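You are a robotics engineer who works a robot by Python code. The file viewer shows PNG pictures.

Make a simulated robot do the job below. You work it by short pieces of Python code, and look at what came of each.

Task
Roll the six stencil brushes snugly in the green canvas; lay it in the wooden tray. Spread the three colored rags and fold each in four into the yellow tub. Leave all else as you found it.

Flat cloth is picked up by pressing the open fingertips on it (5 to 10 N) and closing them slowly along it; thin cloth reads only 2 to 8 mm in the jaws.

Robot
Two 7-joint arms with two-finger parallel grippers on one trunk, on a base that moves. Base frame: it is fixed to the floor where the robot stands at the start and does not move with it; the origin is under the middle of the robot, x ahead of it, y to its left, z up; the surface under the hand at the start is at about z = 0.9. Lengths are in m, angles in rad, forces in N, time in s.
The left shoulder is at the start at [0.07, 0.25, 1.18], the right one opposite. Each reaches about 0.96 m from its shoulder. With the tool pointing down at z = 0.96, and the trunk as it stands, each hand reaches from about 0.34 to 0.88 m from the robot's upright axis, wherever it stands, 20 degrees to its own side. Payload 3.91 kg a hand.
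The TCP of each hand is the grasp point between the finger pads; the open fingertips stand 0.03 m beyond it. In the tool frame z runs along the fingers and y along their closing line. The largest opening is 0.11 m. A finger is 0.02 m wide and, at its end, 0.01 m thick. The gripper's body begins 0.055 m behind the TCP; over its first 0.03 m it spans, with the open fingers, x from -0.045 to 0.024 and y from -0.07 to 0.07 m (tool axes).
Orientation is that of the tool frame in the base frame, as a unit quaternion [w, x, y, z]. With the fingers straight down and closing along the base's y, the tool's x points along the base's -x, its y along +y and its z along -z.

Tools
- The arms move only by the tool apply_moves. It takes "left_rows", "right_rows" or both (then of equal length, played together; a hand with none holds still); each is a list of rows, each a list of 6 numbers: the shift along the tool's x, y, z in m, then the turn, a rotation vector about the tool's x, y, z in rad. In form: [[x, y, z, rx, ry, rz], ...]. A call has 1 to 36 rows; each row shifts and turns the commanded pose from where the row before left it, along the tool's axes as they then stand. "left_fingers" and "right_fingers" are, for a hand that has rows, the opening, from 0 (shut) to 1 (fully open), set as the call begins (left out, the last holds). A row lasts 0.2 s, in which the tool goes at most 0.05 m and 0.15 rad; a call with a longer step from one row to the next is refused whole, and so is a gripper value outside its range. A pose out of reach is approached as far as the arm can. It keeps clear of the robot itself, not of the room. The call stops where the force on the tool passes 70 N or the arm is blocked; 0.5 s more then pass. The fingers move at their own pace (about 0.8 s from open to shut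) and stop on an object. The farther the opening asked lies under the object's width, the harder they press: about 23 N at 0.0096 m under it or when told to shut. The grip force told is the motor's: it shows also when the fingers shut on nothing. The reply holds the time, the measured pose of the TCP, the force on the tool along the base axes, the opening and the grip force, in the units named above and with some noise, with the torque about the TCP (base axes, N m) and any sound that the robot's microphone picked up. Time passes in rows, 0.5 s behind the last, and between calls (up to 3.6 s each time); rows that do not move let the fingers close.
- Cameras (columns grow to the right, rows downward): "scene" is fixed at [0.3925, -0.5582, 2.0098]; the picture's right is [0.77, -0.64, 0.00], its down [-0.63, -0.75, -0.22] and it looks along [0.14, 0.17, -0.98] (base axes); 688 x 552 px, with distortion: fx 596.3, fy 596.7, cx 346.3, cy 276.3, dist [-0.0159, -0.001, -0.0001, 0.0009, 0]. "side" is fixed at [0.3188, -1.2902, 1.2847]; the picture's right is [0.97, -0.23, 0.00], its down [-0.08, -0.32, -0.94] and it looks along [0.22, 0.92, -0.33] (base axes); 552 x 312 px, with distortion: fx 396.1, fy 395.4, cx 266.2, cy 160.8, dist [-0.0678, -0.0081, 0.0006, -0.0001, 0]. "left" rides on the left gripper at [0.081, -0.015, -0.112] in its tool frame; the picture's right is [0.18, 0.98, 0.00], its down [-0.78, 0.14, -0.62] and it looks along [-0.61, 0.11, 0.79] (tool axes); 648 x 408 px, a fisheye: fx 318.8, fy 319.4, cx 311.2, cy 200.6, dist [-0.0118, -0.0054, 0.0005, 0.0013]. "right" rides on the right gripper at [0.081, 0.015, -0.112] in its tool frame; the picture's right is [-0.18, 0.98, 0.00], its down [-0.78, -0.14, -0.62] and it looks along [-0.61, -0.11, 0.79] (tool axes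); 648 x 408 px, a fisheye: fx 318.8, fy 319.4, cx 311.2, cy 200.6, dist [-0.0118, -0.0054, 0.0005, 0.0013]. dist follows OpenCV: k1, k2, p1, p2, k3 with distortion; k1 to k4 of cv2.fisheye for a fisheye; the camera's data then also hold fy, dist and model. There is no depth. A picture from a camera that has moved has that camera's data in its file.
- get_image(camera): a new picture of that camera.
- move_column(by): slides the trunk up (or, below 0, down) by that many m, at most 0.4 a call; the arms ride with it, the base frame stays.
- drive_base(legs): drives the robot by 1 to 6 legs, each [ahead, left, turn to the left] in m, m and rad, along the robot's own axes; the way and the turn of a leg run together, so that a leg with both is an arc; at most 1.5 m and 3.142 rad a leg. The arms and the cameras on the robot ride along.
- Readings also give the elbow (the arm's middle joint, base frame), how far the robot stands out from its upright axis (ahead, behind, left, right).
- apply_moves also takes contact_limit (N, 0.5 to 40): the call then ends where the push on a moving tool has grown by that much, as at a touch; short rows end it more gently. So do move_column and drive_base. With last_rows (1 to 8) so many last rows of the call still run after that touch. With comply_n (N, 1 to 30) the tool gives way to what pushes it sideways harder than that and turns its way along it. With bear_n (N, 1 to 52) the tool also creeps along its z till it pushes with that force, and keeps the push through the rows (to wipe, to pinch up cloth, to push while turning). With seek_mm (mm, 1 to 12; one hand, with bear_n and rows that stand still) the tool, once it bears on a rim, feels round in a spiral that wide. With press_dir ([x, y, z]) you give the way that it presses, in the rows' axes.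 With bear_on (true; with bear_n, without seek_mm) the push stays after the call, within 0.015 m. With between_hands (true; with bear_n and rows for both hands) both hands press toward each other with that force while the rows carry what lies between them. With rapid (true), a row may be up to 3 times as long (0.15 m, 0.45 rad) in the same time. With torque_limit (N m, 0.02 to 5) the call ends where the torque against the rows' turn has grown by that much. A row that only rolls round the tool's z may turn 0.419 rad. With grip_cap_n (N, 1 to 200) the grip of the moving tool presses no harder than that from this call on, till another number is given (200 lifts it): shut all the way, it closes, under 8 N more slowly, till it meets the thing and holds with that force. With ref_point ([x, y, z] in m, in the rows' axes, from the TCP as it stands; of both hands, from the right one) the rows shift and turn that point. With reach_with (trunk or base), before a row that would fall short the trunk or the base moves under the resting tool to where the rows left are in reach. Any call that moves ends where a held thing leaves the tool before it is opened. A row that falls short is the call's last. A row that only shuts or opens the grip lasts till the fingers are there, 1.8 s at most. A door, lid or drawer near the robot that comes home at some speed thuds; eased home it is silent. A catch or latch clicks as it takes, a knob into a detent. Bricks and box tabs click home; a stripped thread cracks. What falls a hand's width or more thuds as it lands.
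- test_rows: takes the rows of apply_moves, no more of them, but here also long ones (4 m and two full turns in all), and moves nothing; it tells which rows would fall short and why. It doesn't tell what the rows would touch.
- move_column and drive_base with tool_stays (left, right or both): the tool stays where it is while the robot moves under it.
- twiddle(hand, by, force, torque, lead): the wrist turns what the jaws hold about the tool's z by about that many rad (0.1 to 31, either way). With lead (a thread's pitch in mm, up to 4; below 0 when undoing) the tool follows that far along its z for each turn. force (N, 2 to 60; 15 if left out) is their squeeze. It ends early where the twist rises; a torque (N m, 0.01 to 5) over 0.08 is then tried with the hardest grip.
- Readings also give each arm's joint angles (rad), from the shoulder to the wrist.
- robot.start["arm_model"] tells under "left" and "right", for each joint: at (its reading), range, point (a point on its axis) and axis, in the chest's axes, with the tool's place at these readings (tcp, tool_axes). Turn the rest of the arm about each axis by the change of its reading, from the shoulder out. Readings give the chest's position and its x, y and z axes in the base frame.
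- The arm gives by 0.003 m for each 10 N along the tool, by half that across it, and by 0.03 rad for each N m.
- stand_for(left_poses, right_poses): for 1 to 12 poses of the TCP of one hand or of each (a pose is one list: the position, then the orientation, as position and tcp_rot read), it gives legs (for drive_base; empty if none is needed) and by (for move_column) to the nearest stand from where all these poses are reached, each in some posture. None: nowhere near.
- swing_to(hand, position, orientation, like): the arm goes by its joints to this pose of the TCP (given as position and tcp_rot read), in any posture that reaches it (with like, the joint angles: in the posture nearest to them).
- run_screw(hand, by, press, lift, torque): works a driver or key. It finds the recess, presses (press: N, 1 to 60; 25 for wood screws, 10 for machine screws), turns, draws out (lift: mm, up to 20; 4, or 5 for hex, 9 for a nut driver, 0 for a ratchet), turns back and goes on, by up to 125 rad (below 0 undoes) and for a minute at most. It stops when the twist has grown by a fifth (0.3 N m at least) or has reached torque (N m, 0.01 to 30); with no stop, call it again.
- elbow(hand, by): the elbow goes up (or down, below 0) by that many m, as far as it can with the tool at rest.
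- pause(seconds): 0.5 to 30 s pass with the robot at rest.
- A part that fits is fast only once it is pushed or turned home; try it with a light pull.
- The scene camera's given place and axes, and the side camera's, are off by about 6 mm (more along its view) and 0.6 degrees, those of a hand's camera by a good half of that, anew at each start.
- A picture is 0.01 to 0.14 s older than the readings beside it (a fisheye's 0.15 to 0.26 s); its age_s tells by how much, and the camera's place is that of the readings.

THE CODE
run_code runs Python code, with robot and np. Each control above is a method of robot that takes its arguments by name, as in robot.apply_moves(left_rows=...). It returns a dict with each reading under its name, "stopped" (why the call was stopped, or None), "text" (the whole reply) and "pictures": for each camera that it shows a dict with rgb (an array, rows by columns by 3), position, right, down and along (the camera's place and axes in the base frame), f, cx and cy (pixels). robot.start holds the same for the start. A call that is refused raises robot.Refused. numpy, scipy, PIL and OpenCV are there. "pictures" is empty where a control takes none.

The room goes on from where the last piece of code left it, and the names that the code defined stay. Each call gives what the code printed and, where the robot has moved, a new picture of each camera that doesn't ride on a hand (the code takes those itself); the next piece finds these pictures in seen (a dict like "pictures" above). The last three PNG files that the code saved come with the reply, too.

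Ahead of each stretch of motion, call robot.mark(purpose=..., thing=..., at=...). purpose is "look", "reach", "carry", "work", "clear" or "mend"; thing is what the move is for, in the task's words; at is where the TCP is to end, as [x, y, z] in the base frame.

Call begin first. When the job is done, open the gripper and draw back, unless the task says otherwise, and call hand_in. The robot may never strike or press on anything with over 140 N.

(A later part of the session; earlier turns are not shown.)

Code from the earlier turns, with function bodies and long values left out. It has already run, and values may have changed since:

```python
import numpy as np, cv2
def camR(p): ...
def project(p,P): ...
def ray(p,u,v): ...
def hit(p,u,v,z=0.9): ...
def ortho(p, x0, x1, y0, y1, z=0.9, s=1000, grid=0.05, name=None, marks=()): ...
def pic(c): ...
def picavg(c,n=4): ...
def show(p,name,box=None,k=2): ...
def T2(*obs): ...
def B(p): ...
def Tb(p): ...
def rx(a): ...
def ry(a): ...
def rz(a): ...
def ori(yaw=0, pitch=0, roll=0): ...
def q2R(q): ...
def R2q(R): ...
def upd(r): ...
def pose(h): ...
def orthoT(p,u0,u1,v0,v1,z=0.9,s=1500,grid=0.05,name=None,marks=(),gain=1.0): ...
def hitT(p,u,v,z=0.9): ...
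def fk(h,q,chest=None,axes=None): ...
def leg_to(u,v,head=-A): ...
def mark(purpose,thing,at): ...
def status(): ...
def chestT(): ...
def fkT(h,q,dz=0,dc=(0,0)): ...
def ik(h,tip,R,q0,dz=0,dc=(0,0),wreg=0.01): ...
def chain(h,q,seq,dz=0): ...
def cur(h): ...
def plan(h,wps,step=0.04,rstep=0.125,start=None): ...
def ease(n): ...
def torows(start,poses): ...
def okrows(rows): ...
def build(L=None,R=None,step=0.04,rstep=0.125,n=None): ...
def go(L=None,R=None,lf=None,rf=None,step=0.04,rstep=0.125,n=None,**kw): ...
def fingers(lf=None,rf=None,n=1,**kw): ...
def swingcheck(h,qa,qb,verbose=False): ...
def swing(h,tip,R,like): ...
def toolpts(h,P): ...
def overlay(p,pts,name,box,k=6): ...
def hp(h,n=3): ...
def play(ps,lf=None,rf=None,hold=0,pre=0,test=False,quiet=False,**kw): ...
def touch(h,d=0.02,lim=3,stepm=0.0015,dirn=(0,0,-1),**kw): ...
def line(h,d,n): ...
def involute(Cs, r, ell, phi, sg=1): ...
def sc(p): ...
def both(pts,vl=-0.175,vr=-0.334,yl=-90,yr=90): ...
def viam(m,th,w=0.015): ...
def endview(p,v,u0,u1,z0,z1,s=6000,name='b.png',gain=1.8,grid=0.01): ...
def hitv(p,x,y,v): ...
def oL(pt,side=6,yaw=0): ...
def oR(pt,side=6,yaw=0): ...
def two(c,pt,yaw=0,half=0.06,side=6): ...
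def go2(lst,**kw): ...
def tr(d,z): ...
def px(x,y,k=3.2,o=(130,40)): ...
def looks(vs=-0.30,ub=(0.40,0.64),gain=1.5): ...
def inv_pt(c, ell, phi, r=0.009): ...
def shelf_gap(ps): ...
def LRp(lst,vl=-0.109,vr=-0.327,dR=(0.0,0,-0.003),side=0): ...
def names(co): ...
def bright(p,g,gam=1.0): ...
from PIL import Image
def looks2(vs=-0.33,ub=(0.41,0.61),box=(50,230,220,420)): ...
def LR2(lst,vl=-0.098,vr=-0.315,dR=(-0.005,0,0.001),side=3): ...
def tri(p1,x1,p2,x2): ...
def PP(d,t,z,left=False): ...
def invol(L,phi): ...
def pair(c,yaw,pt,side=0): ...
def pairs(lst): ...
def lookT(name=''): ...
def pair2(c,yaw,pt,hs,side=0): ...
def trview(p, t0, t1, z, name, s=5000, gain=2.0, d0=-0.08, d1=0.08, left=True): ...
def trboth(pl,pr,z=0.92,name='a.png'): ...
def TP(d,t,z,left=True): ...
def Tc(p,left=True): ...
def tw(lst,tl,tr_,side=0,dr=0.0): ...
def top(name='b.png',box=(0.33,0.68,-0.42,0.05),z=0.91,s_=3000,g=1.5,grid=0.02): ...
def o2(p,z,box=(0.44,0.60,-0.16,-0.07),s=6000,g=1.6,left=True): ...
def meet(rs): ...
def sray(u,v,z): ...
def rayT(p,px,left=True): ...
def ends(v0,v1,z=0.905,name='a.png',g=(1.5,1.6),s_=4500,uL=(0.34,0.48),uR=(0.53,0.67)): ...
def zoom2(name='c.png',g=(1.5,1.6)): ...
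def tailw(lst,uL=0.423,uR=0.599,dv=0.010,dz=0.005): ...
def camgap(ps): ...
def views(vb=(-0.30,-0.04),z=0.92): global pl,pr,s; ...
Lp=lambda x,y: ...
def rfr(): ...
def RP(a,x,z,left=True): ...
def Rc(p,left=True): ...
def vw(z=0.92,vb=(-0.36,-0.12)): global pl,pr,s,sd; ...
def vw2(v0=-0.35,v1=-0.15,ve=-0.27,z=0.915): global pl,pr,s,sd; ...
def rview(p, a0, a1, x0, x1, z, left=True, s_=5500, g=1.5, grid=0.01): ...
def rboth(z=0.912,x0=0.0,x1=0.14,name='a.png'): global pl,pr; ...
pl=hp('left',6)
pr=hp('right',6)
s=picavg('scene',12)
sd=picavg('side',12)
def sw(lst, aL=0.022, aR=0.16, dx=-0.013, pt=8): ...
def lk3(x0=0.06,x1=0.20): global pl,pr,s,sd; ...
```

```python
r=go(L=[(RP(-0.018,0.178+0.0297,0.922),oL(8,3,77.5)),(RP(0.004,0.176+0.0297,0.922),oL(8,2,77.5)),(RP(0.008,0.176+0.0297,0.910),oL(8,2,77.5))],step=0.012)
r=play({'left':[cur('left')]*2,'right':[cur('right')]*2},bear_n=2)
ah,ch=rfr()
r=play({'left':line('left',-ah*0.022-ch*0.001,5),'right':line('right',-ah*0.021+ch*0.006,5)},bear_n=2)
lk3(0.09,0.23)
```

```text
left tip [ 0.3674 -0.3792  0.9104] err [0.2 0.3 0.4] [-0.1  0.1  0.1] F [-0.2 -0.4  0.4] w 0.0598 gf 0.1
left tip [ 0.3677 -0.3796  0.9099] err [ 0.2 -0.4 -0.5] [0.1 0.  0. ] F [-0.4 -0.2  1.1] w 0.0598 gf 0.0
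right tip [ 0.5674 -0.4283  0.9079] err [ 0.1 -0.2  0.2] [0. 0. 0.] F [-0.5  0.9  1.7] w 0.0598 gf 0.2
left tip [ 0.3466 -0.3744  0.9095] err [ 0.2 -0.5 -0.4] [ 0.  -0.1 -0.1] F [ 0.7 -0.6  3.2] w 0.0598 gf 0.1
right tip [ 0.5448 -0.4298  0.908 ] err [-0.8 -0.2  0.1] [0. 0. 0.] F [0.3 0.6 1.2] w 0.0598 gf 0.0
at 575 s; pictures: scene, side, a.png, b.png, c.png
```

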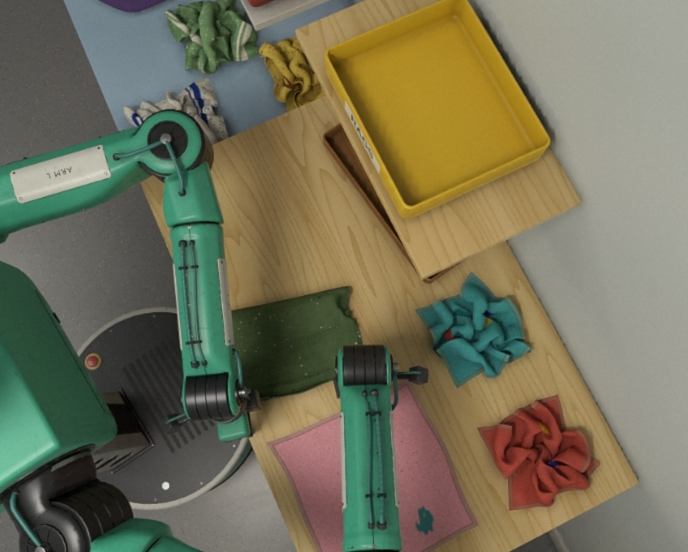

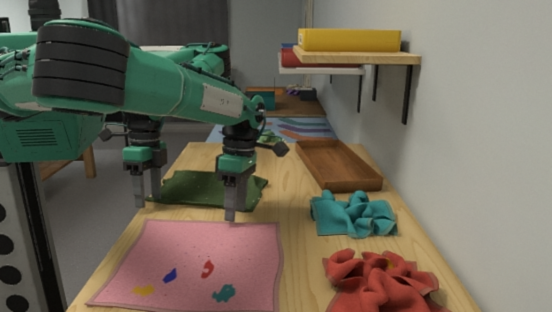

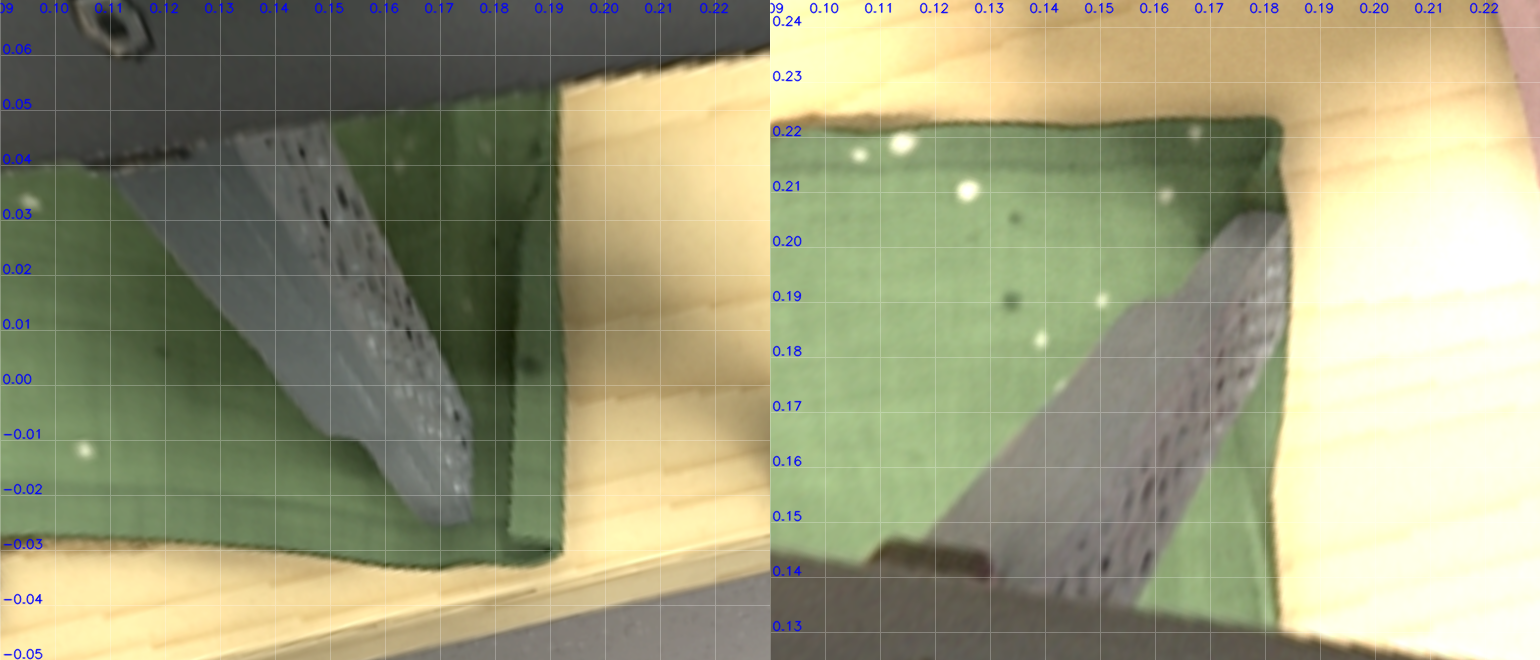

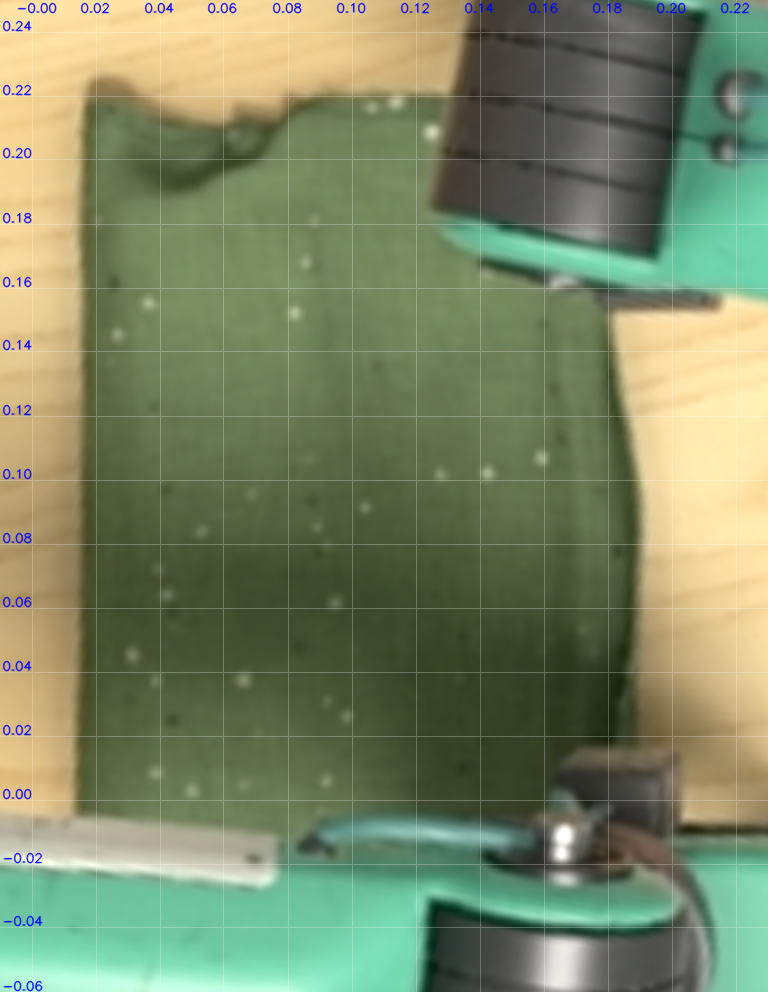

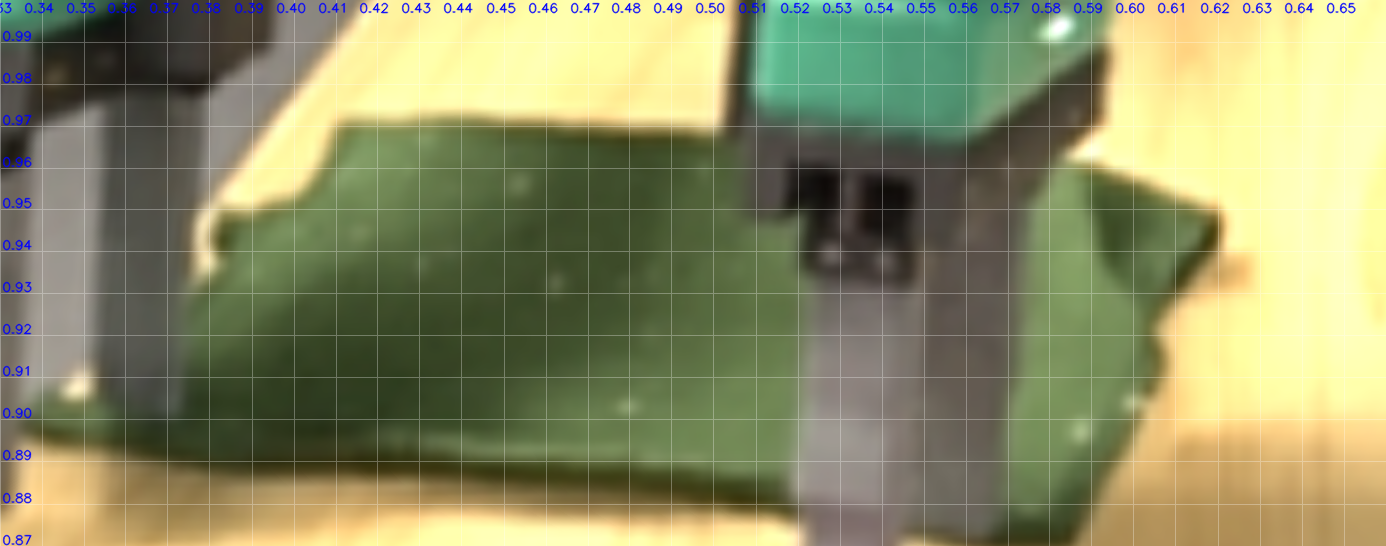

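```python
mark('reach','green canvas roll: both ends',RP(-0.02,0.086,0.926))
r=go(L=[(RP(-0.014,0.203,0.93),oL(7,2,77.5)),(RP(-0.018,0.15,0.945),oL(0,2,77.5)),(RP(-0.020,0.092,0.942),oL(-6,2,77.5)),(RP(-0.020,0.086,0.930),oL(-6,2,77.5))],
     R=[(RP(0.195,0.212,0.93,False),oR(7,2,77.5)),(RP(0.2,0.15,0.945,False),oR(0,1,77.5)),(RP(0.202,0.085,0.942,False),oR(-6,1,77.5)),(RP(0.202,0.079,0.930,False),oR(-6,1,77.5))],lf=0.040,rf=0.042,step=0.025,rstep=0.1)
rboth(); zoom2('b.png')
sd=picavg('side',12); endview(sd,-0.31,0.33,0.66,0.85,0.99,s=4200,name='c.png',gain=1.8)
```

```text
left tip [ 0.3655 -0.2565  0.9284] err [-0.4  0.2 -1.6] [-0.1  0.3 -0.1] F [-0.2 -0.4  0.5] w 0.0398 gf 0.0
right tip [ 0.581  -0.297   0.9271] err [-0.1  0.8  0.1] [-0.3  0.2  0.1] F [0.1 0.3 0.8] w 0.0418 gf 0.0
at 577 s; pictures: scene, side, a.png, b.png, c.png
```

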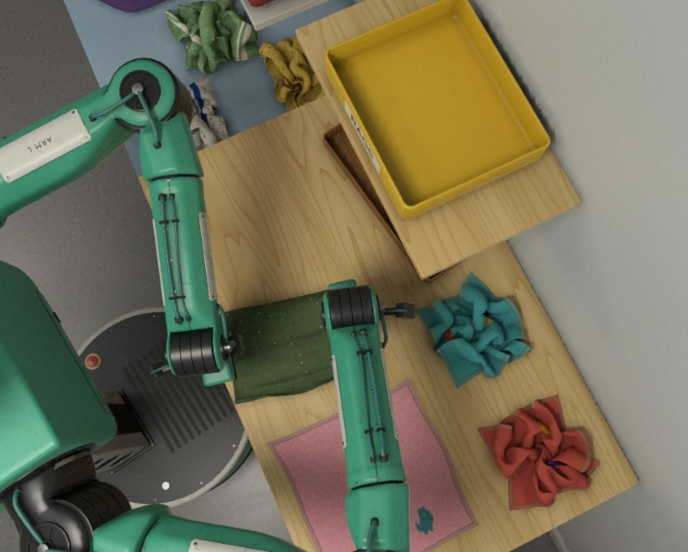

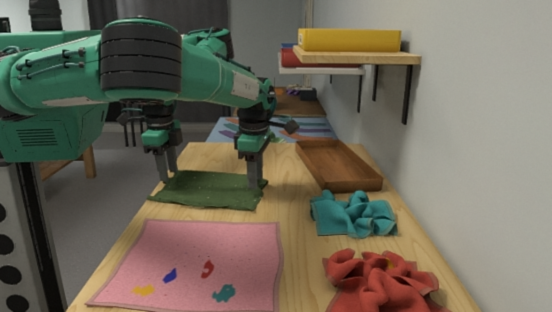

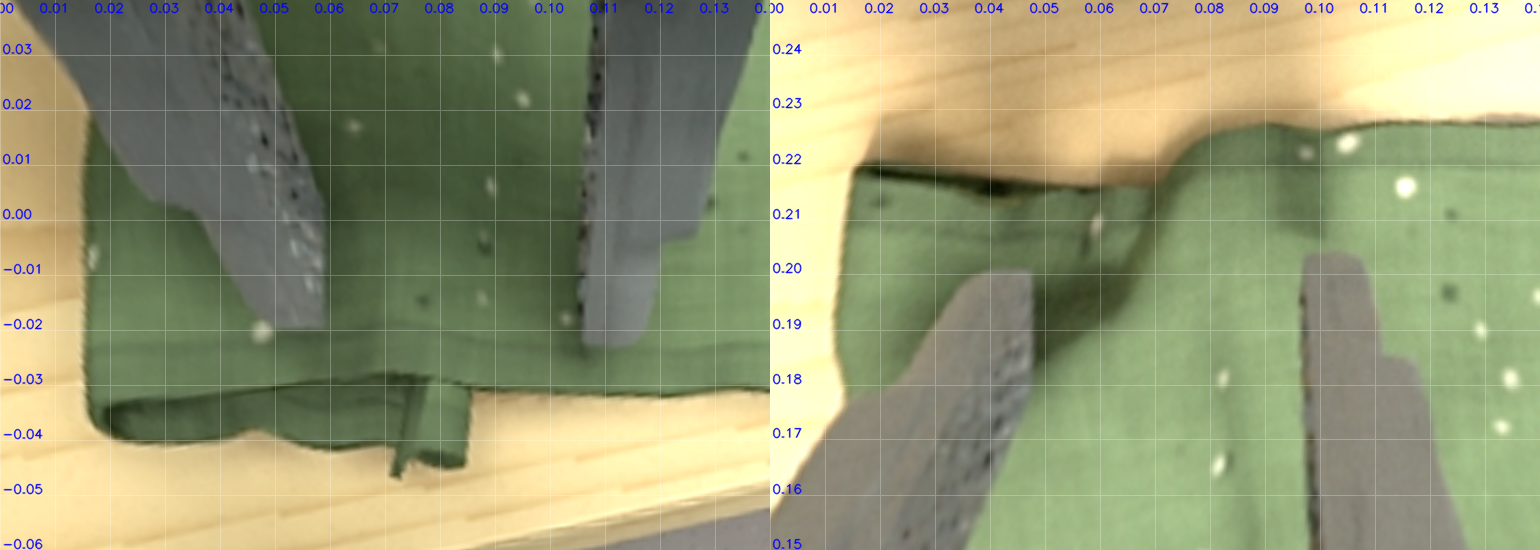

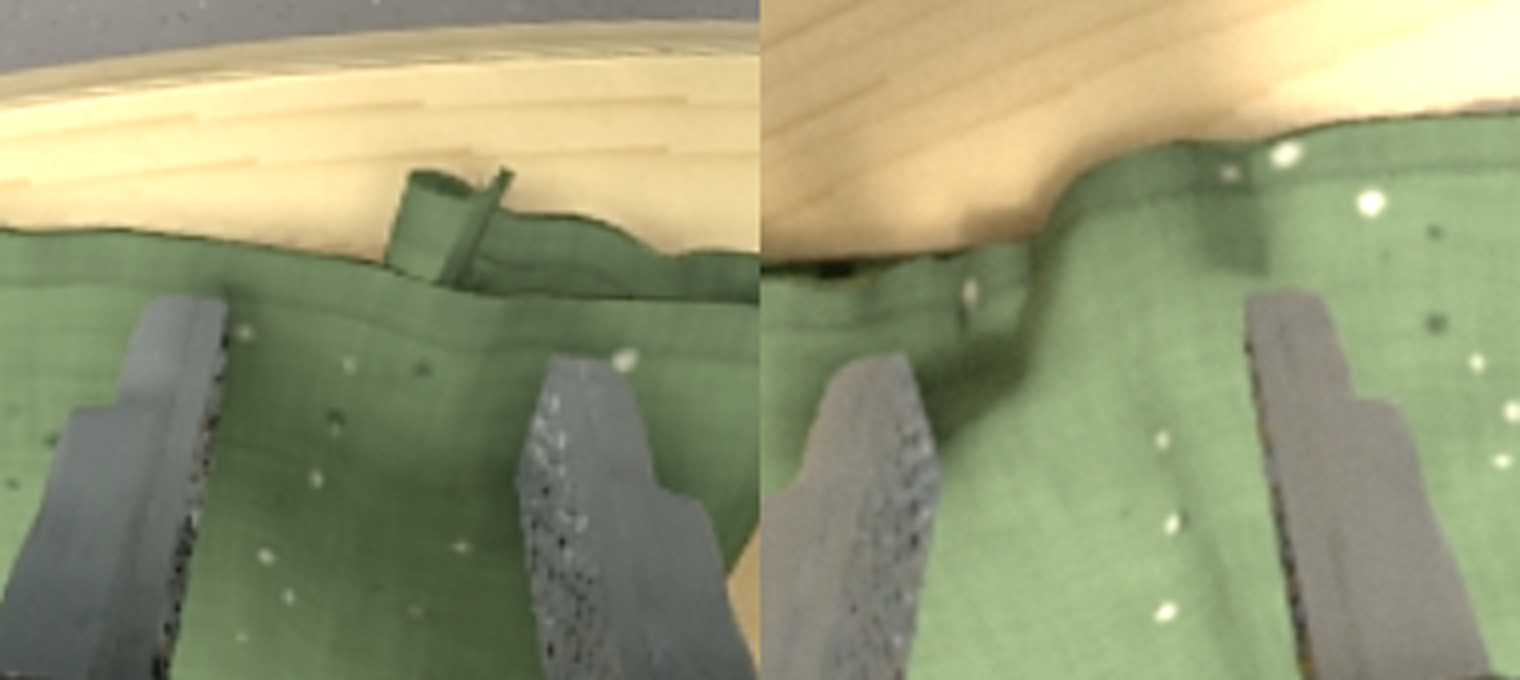

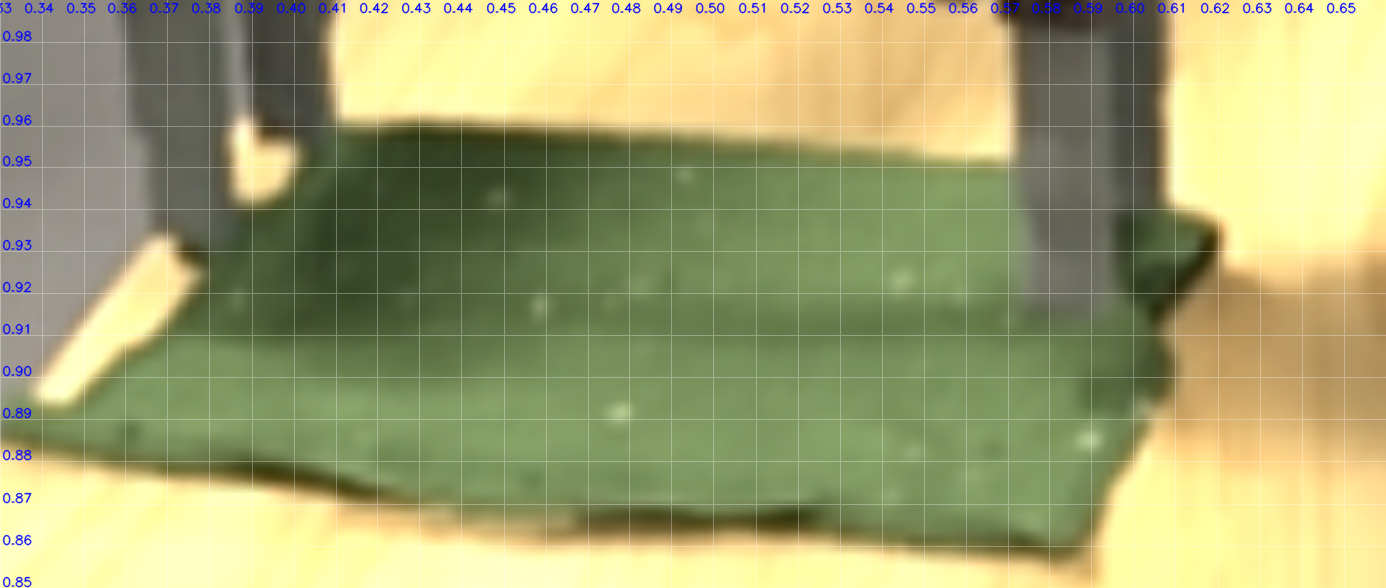

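```python
r=go(L=[(RP(-0.021,0.086,0.912),oL(-6,2,77.5))],R=[(RP(0.203,0.081,0.912,False),oR(-6,1,77.5))],step=0.008)
r=play({'left':line('left',(0,0,-0.006),3),'right':line('right',(0,0,-0.006),3)},contact_limit=3)
print(Rc(pose('left')[0]).round(4),Rc(pose('right')[0],False).round(4))
if pose('left')[0][2]<0.909 and pose('right')[0][2]<0.906:
    r=play({'left':[cur('left')]*2,'right':[cur('right')]*2},bear_n=5)
    ah,ch=rfr(); n=13
    pL,_=cur('left'); pR,_=cur('right')
    ps={'left':[(pL-ch*0.009*(i+1)/n,oL(-6-6*(i+1)/n,2,77.5)) for i in range(n)],'right':[(pR-ch*0.010*(i+1)/n,oR(-6-6*(i+1)/n,1,77.5)) for i in range(n)]}
    r=play(ps,lf=0,rf=0,bear_n=5,grip_cap_n=7.8,hold=2)
    print(Rc(pose('left')[0]).round(4),Rc(pose('right')[0],False).round(4))
rboth(0.908); zoom2('b.png')
sd=picavg('side',12); endview(sd,-0.31,0.33,0.66,0.85,0.99,s=4200,name='c.png',gain=1.8)
```

```text
left tip [ 0.3654 -0.2563  0.913 ] err [0.5 0.1 1. ] [-0.1  0.3 -0.1] F [-0.3 -0.5  0.5] w 0.0398 gf 0.0
right tip [ 0.5822 -0.3008  0.9085] err [ 0.6 -0.8 -0.5] [ 0.1 -0.   0.1] F [-0.   0.4  1. ] w 0.0418 gf 0.1
left tip [ 0.3648 -0.257   0.9081] err [-0.6 -0.7  1.1] [-0.1 -0.  -0. ] F [-0.3 -0.4  0.4] w 0.0398 gf 0.0
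right tip [ 0.5818 -0.3005  0.9045] err [-0.5  0.3  2. ] [0. 0. 0.] F [0.1 0.7 1.8] w 0.0418 gf 0.0
STOP: stopped in row 3 (right hand): the force on the tool changed by as much as was asked; the commanded pose now lies on the row's line, as far along as the tool got ["stopped in row 3 (right hand): the force on the tool changed by as much as was asked; the commanded pose now lies on the row's line, as far along as the tool got"]
[-0.021   0.0866  0.9081] [0.2032 0.0815 0.9075]
left tip [ 0.3647 -0.2562  0.9066] err [-0.   0.8 -1.5] [ 0.  -0.1 -0. ] F [0.3 0.1 3.9] w 0.0397 gf 0.0
right tip [ 0.5816 -0.3005  0.9043] err [-0.2 -0.  -0.2] [-0.1 -0.1 -0. ] F [1.2 0.3 5.5] w 0.0418 gf 0.1
left tip [ 0.3674 -0.2476  0.9064] err [ 0.8 -0.2 -0.2] [ 0.3 -0.3  0.1] F [-0.1  0.4  5.8] w 0.0064 gf 8.7
right tip [ 0.5836 -0.291   0.9037] err [-0.1 -0.2 -0.6] [-0.1 -0.1  0.3] F [-0.1  0.7  3.9] w 0.0035 gf 8.2
[-0.0204  0.0768  0.9064] [0.203  0.0718 0.9067]
at 584 s; pictures: scene, side, a.png, b.png, c.png
```

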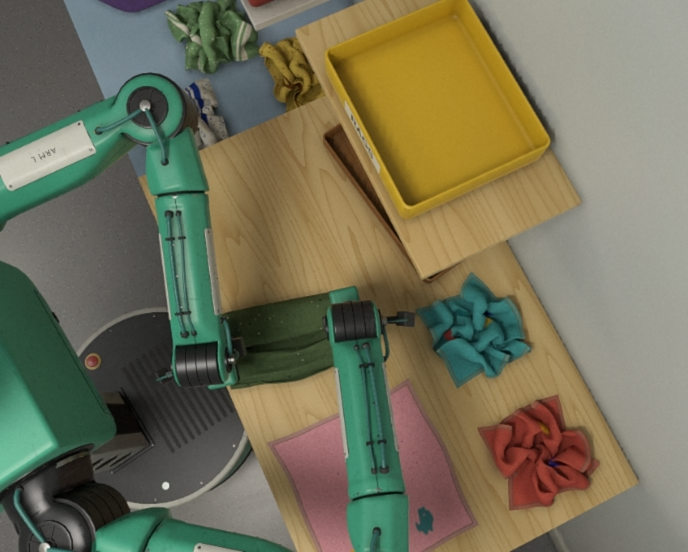

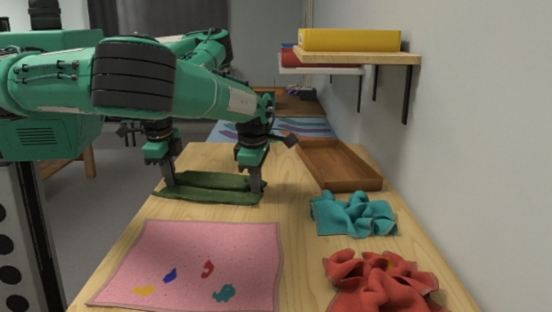

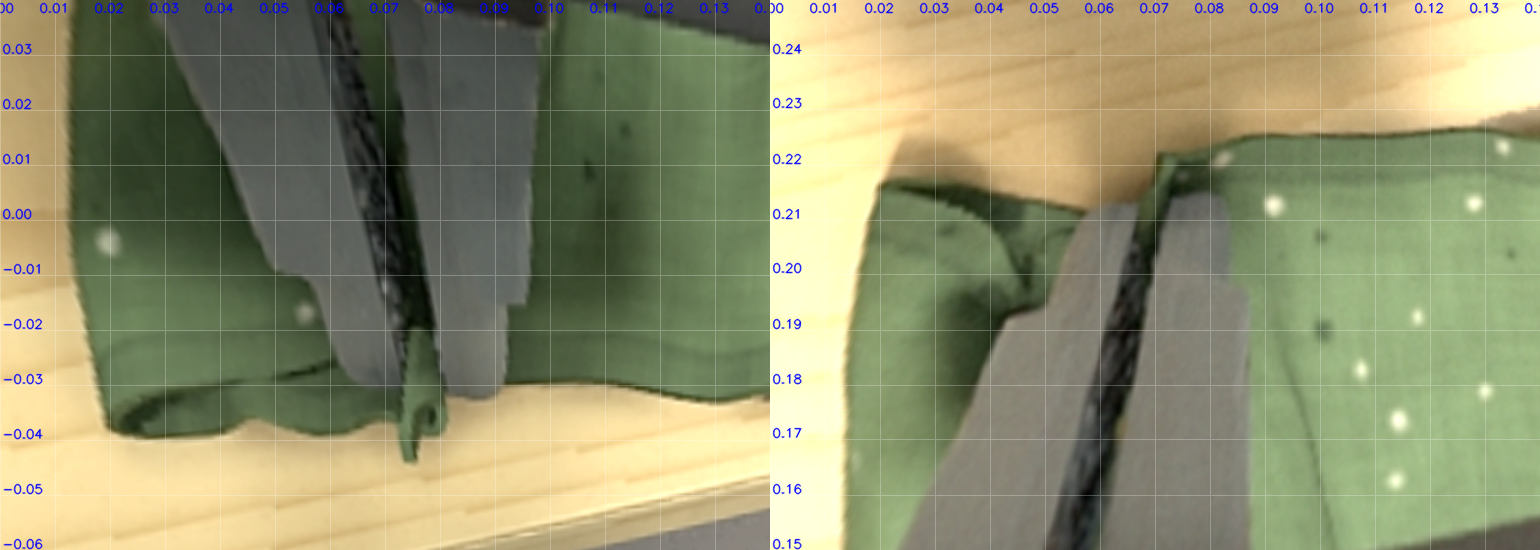

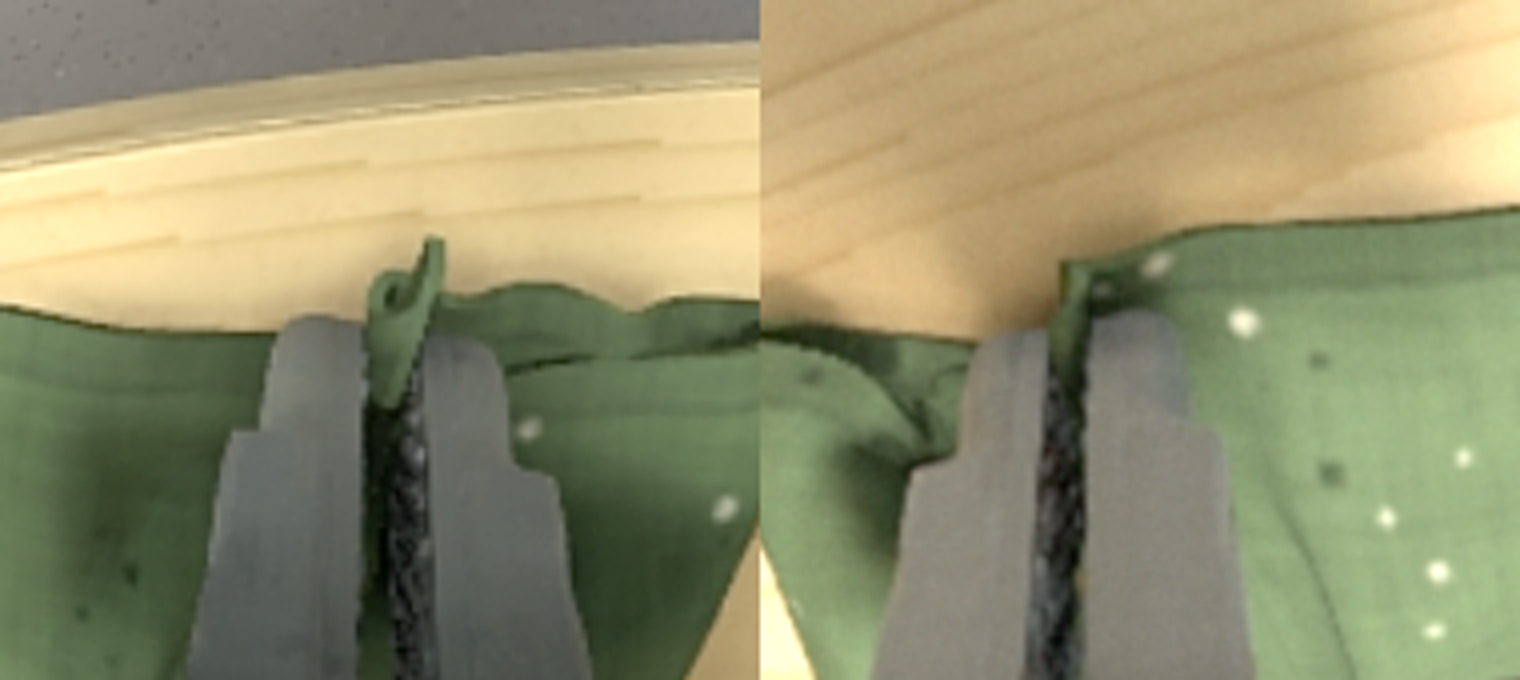

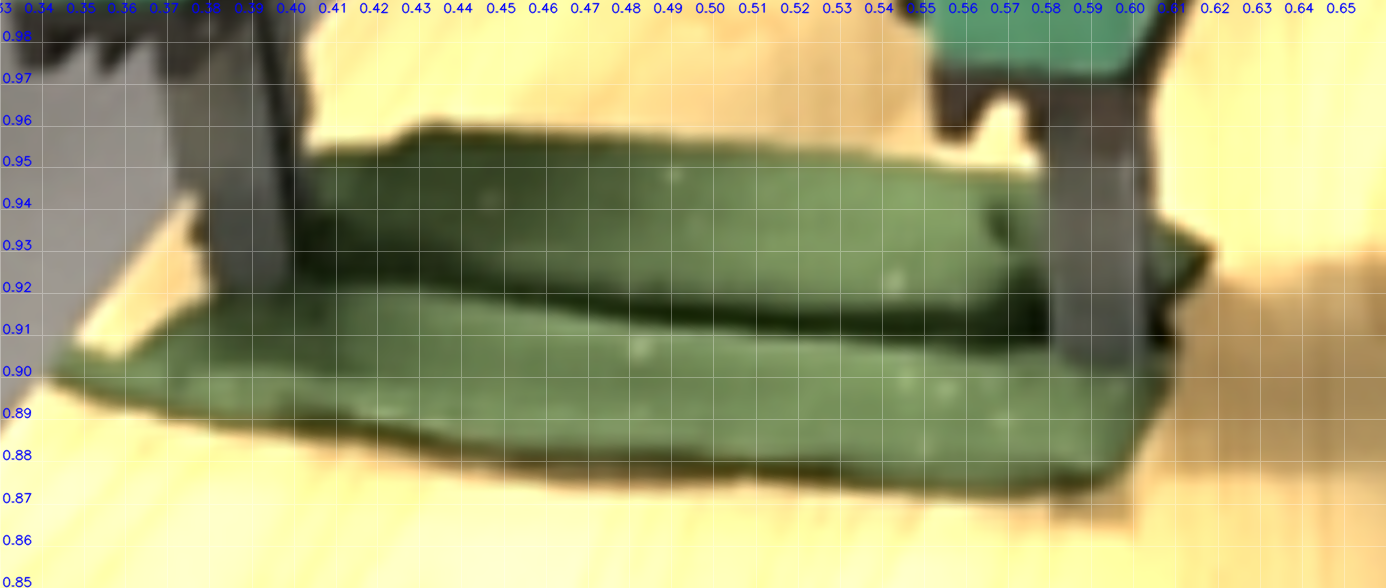

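```python
status()
mark('carry','green canvas roll: lift',RP(-0.02,0.075,0.93))
r=fingers(0,0,n=1,grip_cap_n=200)
r=go(L=[(RP(-0.0204,0.076,0.930),oL(-8,2,77.5))],R=[(RP(0.203,0.071,0.930,False),oR(-8,3,77.5))],step=0.007)
rboth(0.915); zoom2('b.png')
sd=picavg('side',12); endview(sd,-0.29,0.33,0.66,0.86,1.0,s=4200,name='c.png',gain=2.0)
```

```text
left tip [ 0.3674 -0.2476  0.9064] z [ 0.08  0.2  -0.98] y [0.21 0.95 0.21] F [-0.1  0.4  5.8] w 0.0064 gf 8.7 elb [0.44 0.05 1.23] q [ 1.69 -0.12 -1.81  1.96  1.57 -1.51  1.69]
right tip [ 0.5836 -0.291   0.9037] z [ 0.03  0.21 -0.98] y [-0.21 -0.96 -0.21] F [-0.1  0.7  3.9] w 0.0035 gf 8.2 elb [ 0.45 -0.67  1.22] q [ 1.73  0.82 -1.94  1.95  1.61 -1.09 -1.68]
base [ 0.013 -0.202] 9.0 chest z 1.1833 t 584.2 stopped None
left tip [ 0.3672 -0.2474  0.9065] err [-0.2  0.2  0.1] [0.1 0.  0. ] F [ 0.9 -0.1  6. ] w 0.0043 gf 23.0
right tip [ 0.5835 -0.2911  0.9036] err [-0.1 -0.1 -0.1] [0.2 0.1 0. ] F [-0.2  0.7  6.1] w 0.003 gf 22.6
left tip [ 0.3678 -0.2468  0.9286] err [ 0.2 -0.1 -1.4] [-0.3  0.4 -0.1] F [-0.3 -0.2  0.1] w 0.0042 gf 23.2
right tip [ 0.5844 -0.2899  0.9259] err [ 0.6  0.4 -1.1] [ 0.  -0.2 -0. ] F [-0.2  0.6  0.3] w 0.003 gf 23.1
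at 586 s; pictures: scene, side, a.png, b.png, c.png
```

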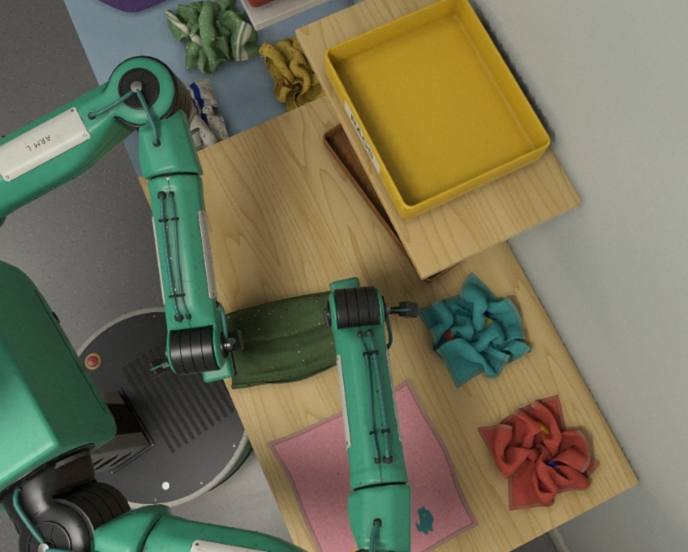

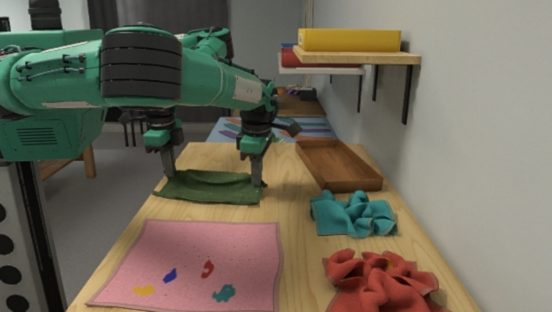

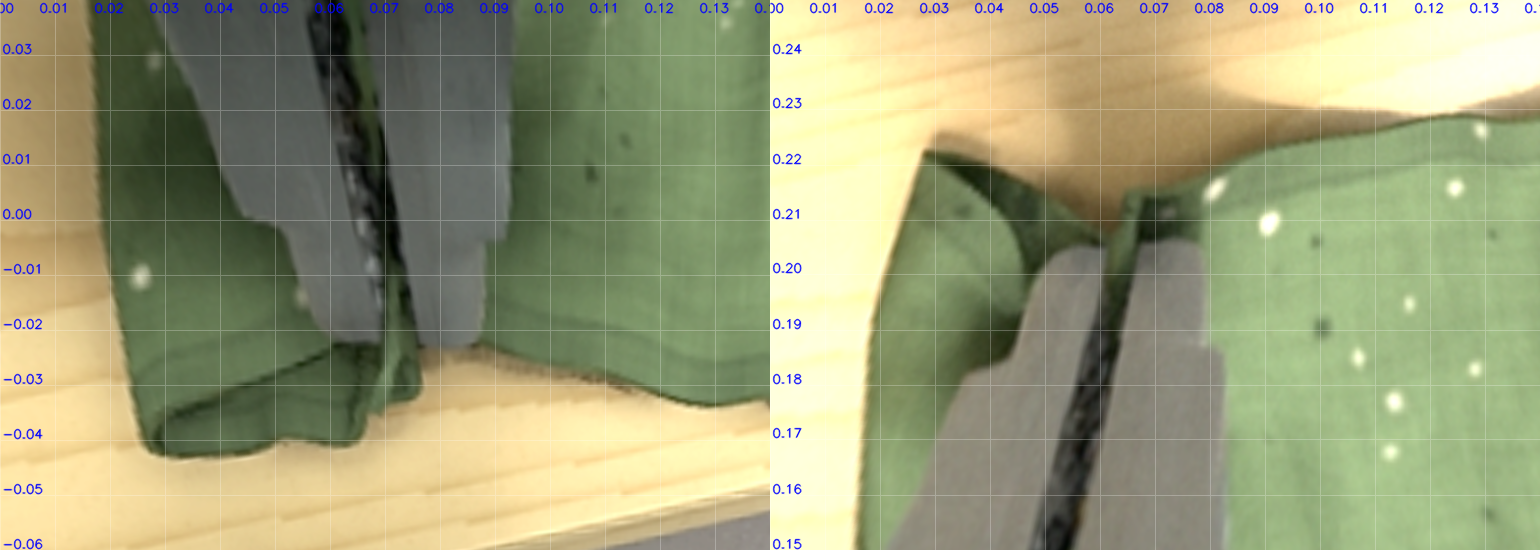

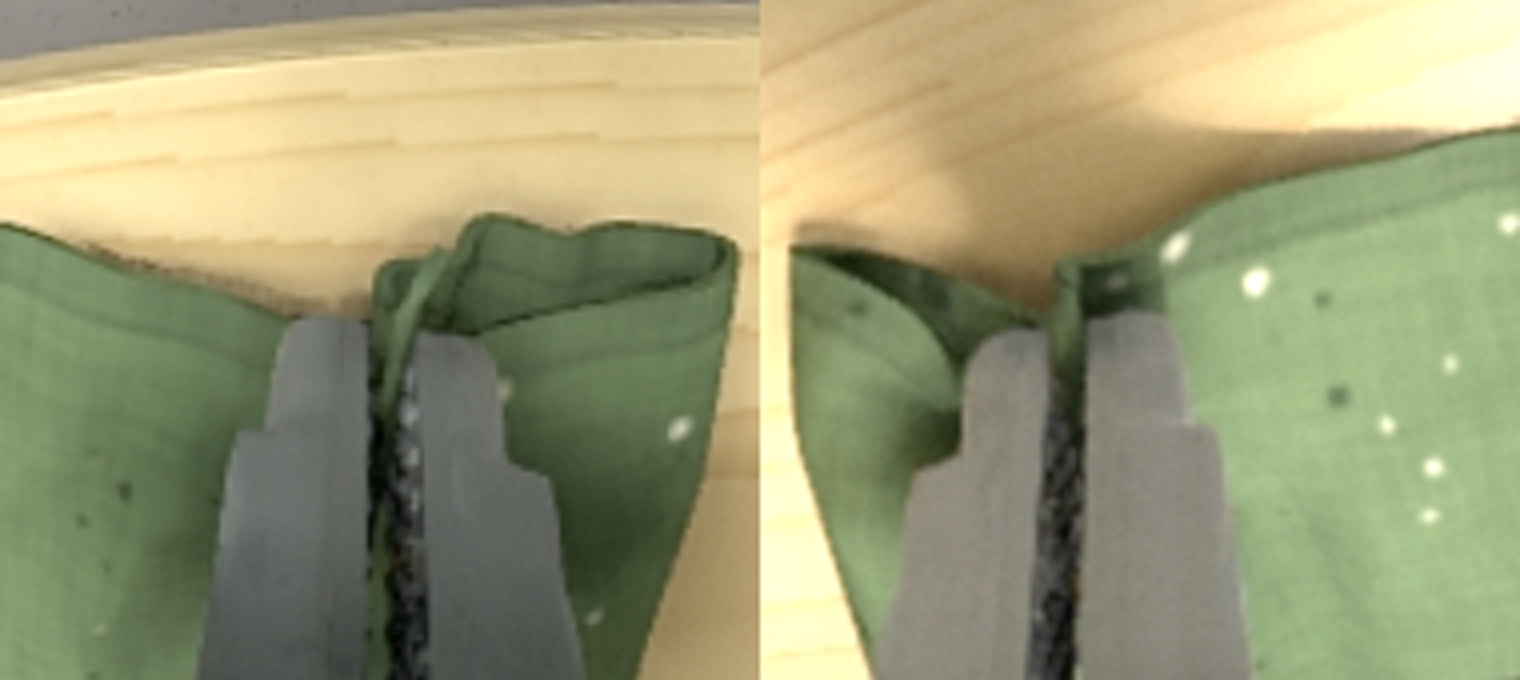

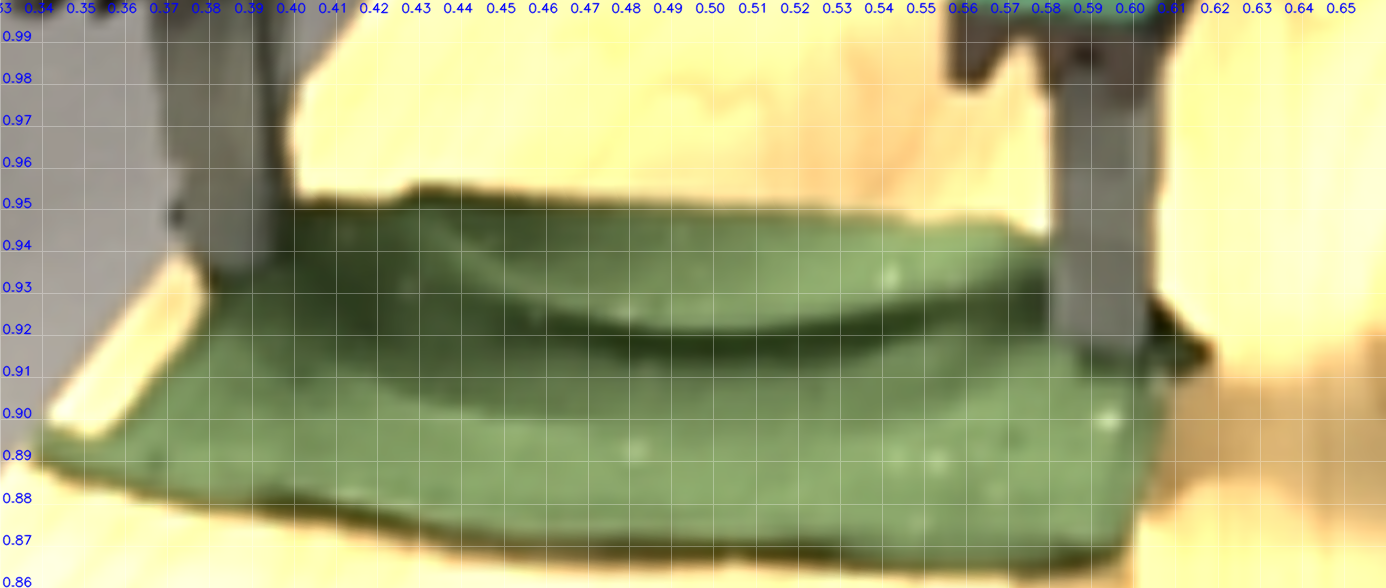

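```python
r=go(L=[(RP(-0.0204,0.066,0.950),oL(-6,1,77.5)),(RP(-0.0204,0.054,0.968),oL(-5,0,77.5)),(RP(-0.0204,0.050,0.985),oL(-5,0,77.5))],
     R=[(RP(0.203,0.063,0.950,False),oR(-6,1,77.5)),(RP(0.203,0.053,0.968,False),oR(-5,0,77.5)),(RP(0.203,0.050,0.985,False),oR(-5,0,77.5))],step=0.008)
pl=hp('left',6);pr=hp('right',6)
Image.fromarray(cv2.resize(np.hstack([bright(pl,1.5,0.75)['rgb'][20:260,170:450],bright(pr,1.6,0.75)['rgb'][20:260,180:460]]),None,fx=2.7,fy=2.7,interpolation=cv2.INTER_CUBIC)).save('a.png')
s=picavg('scene',12); Image.fromarray(rview(sc(s),-0.06,0.25,-0.03,0.2,0.94,s_=3200,grid=0.02)).save('b.png')
sd=picavg('side',12); endview(sd,-0.265,0.33,0.66,0.87,1.02,s=4200,name='c.png',gain=2.0)
```

```text
left tip [ 0.3731 -0.2213  0.9846] err [-0.1  0.1 -0.4] [ 0.2 -0.2 -0.1] F [-0.4 -0.4 -0.3] w 0.0042 gf 22.9
right tip [ 0.5885 -0.2693  0.9814] err [ 0.2  0.5 -0.6] [0.1 0.5 0. ] F [0.1 0.5 0. ] w 0.003 gf 23.2
at 588 s; pictures: scene, side, a.png, b.png, c.png
```

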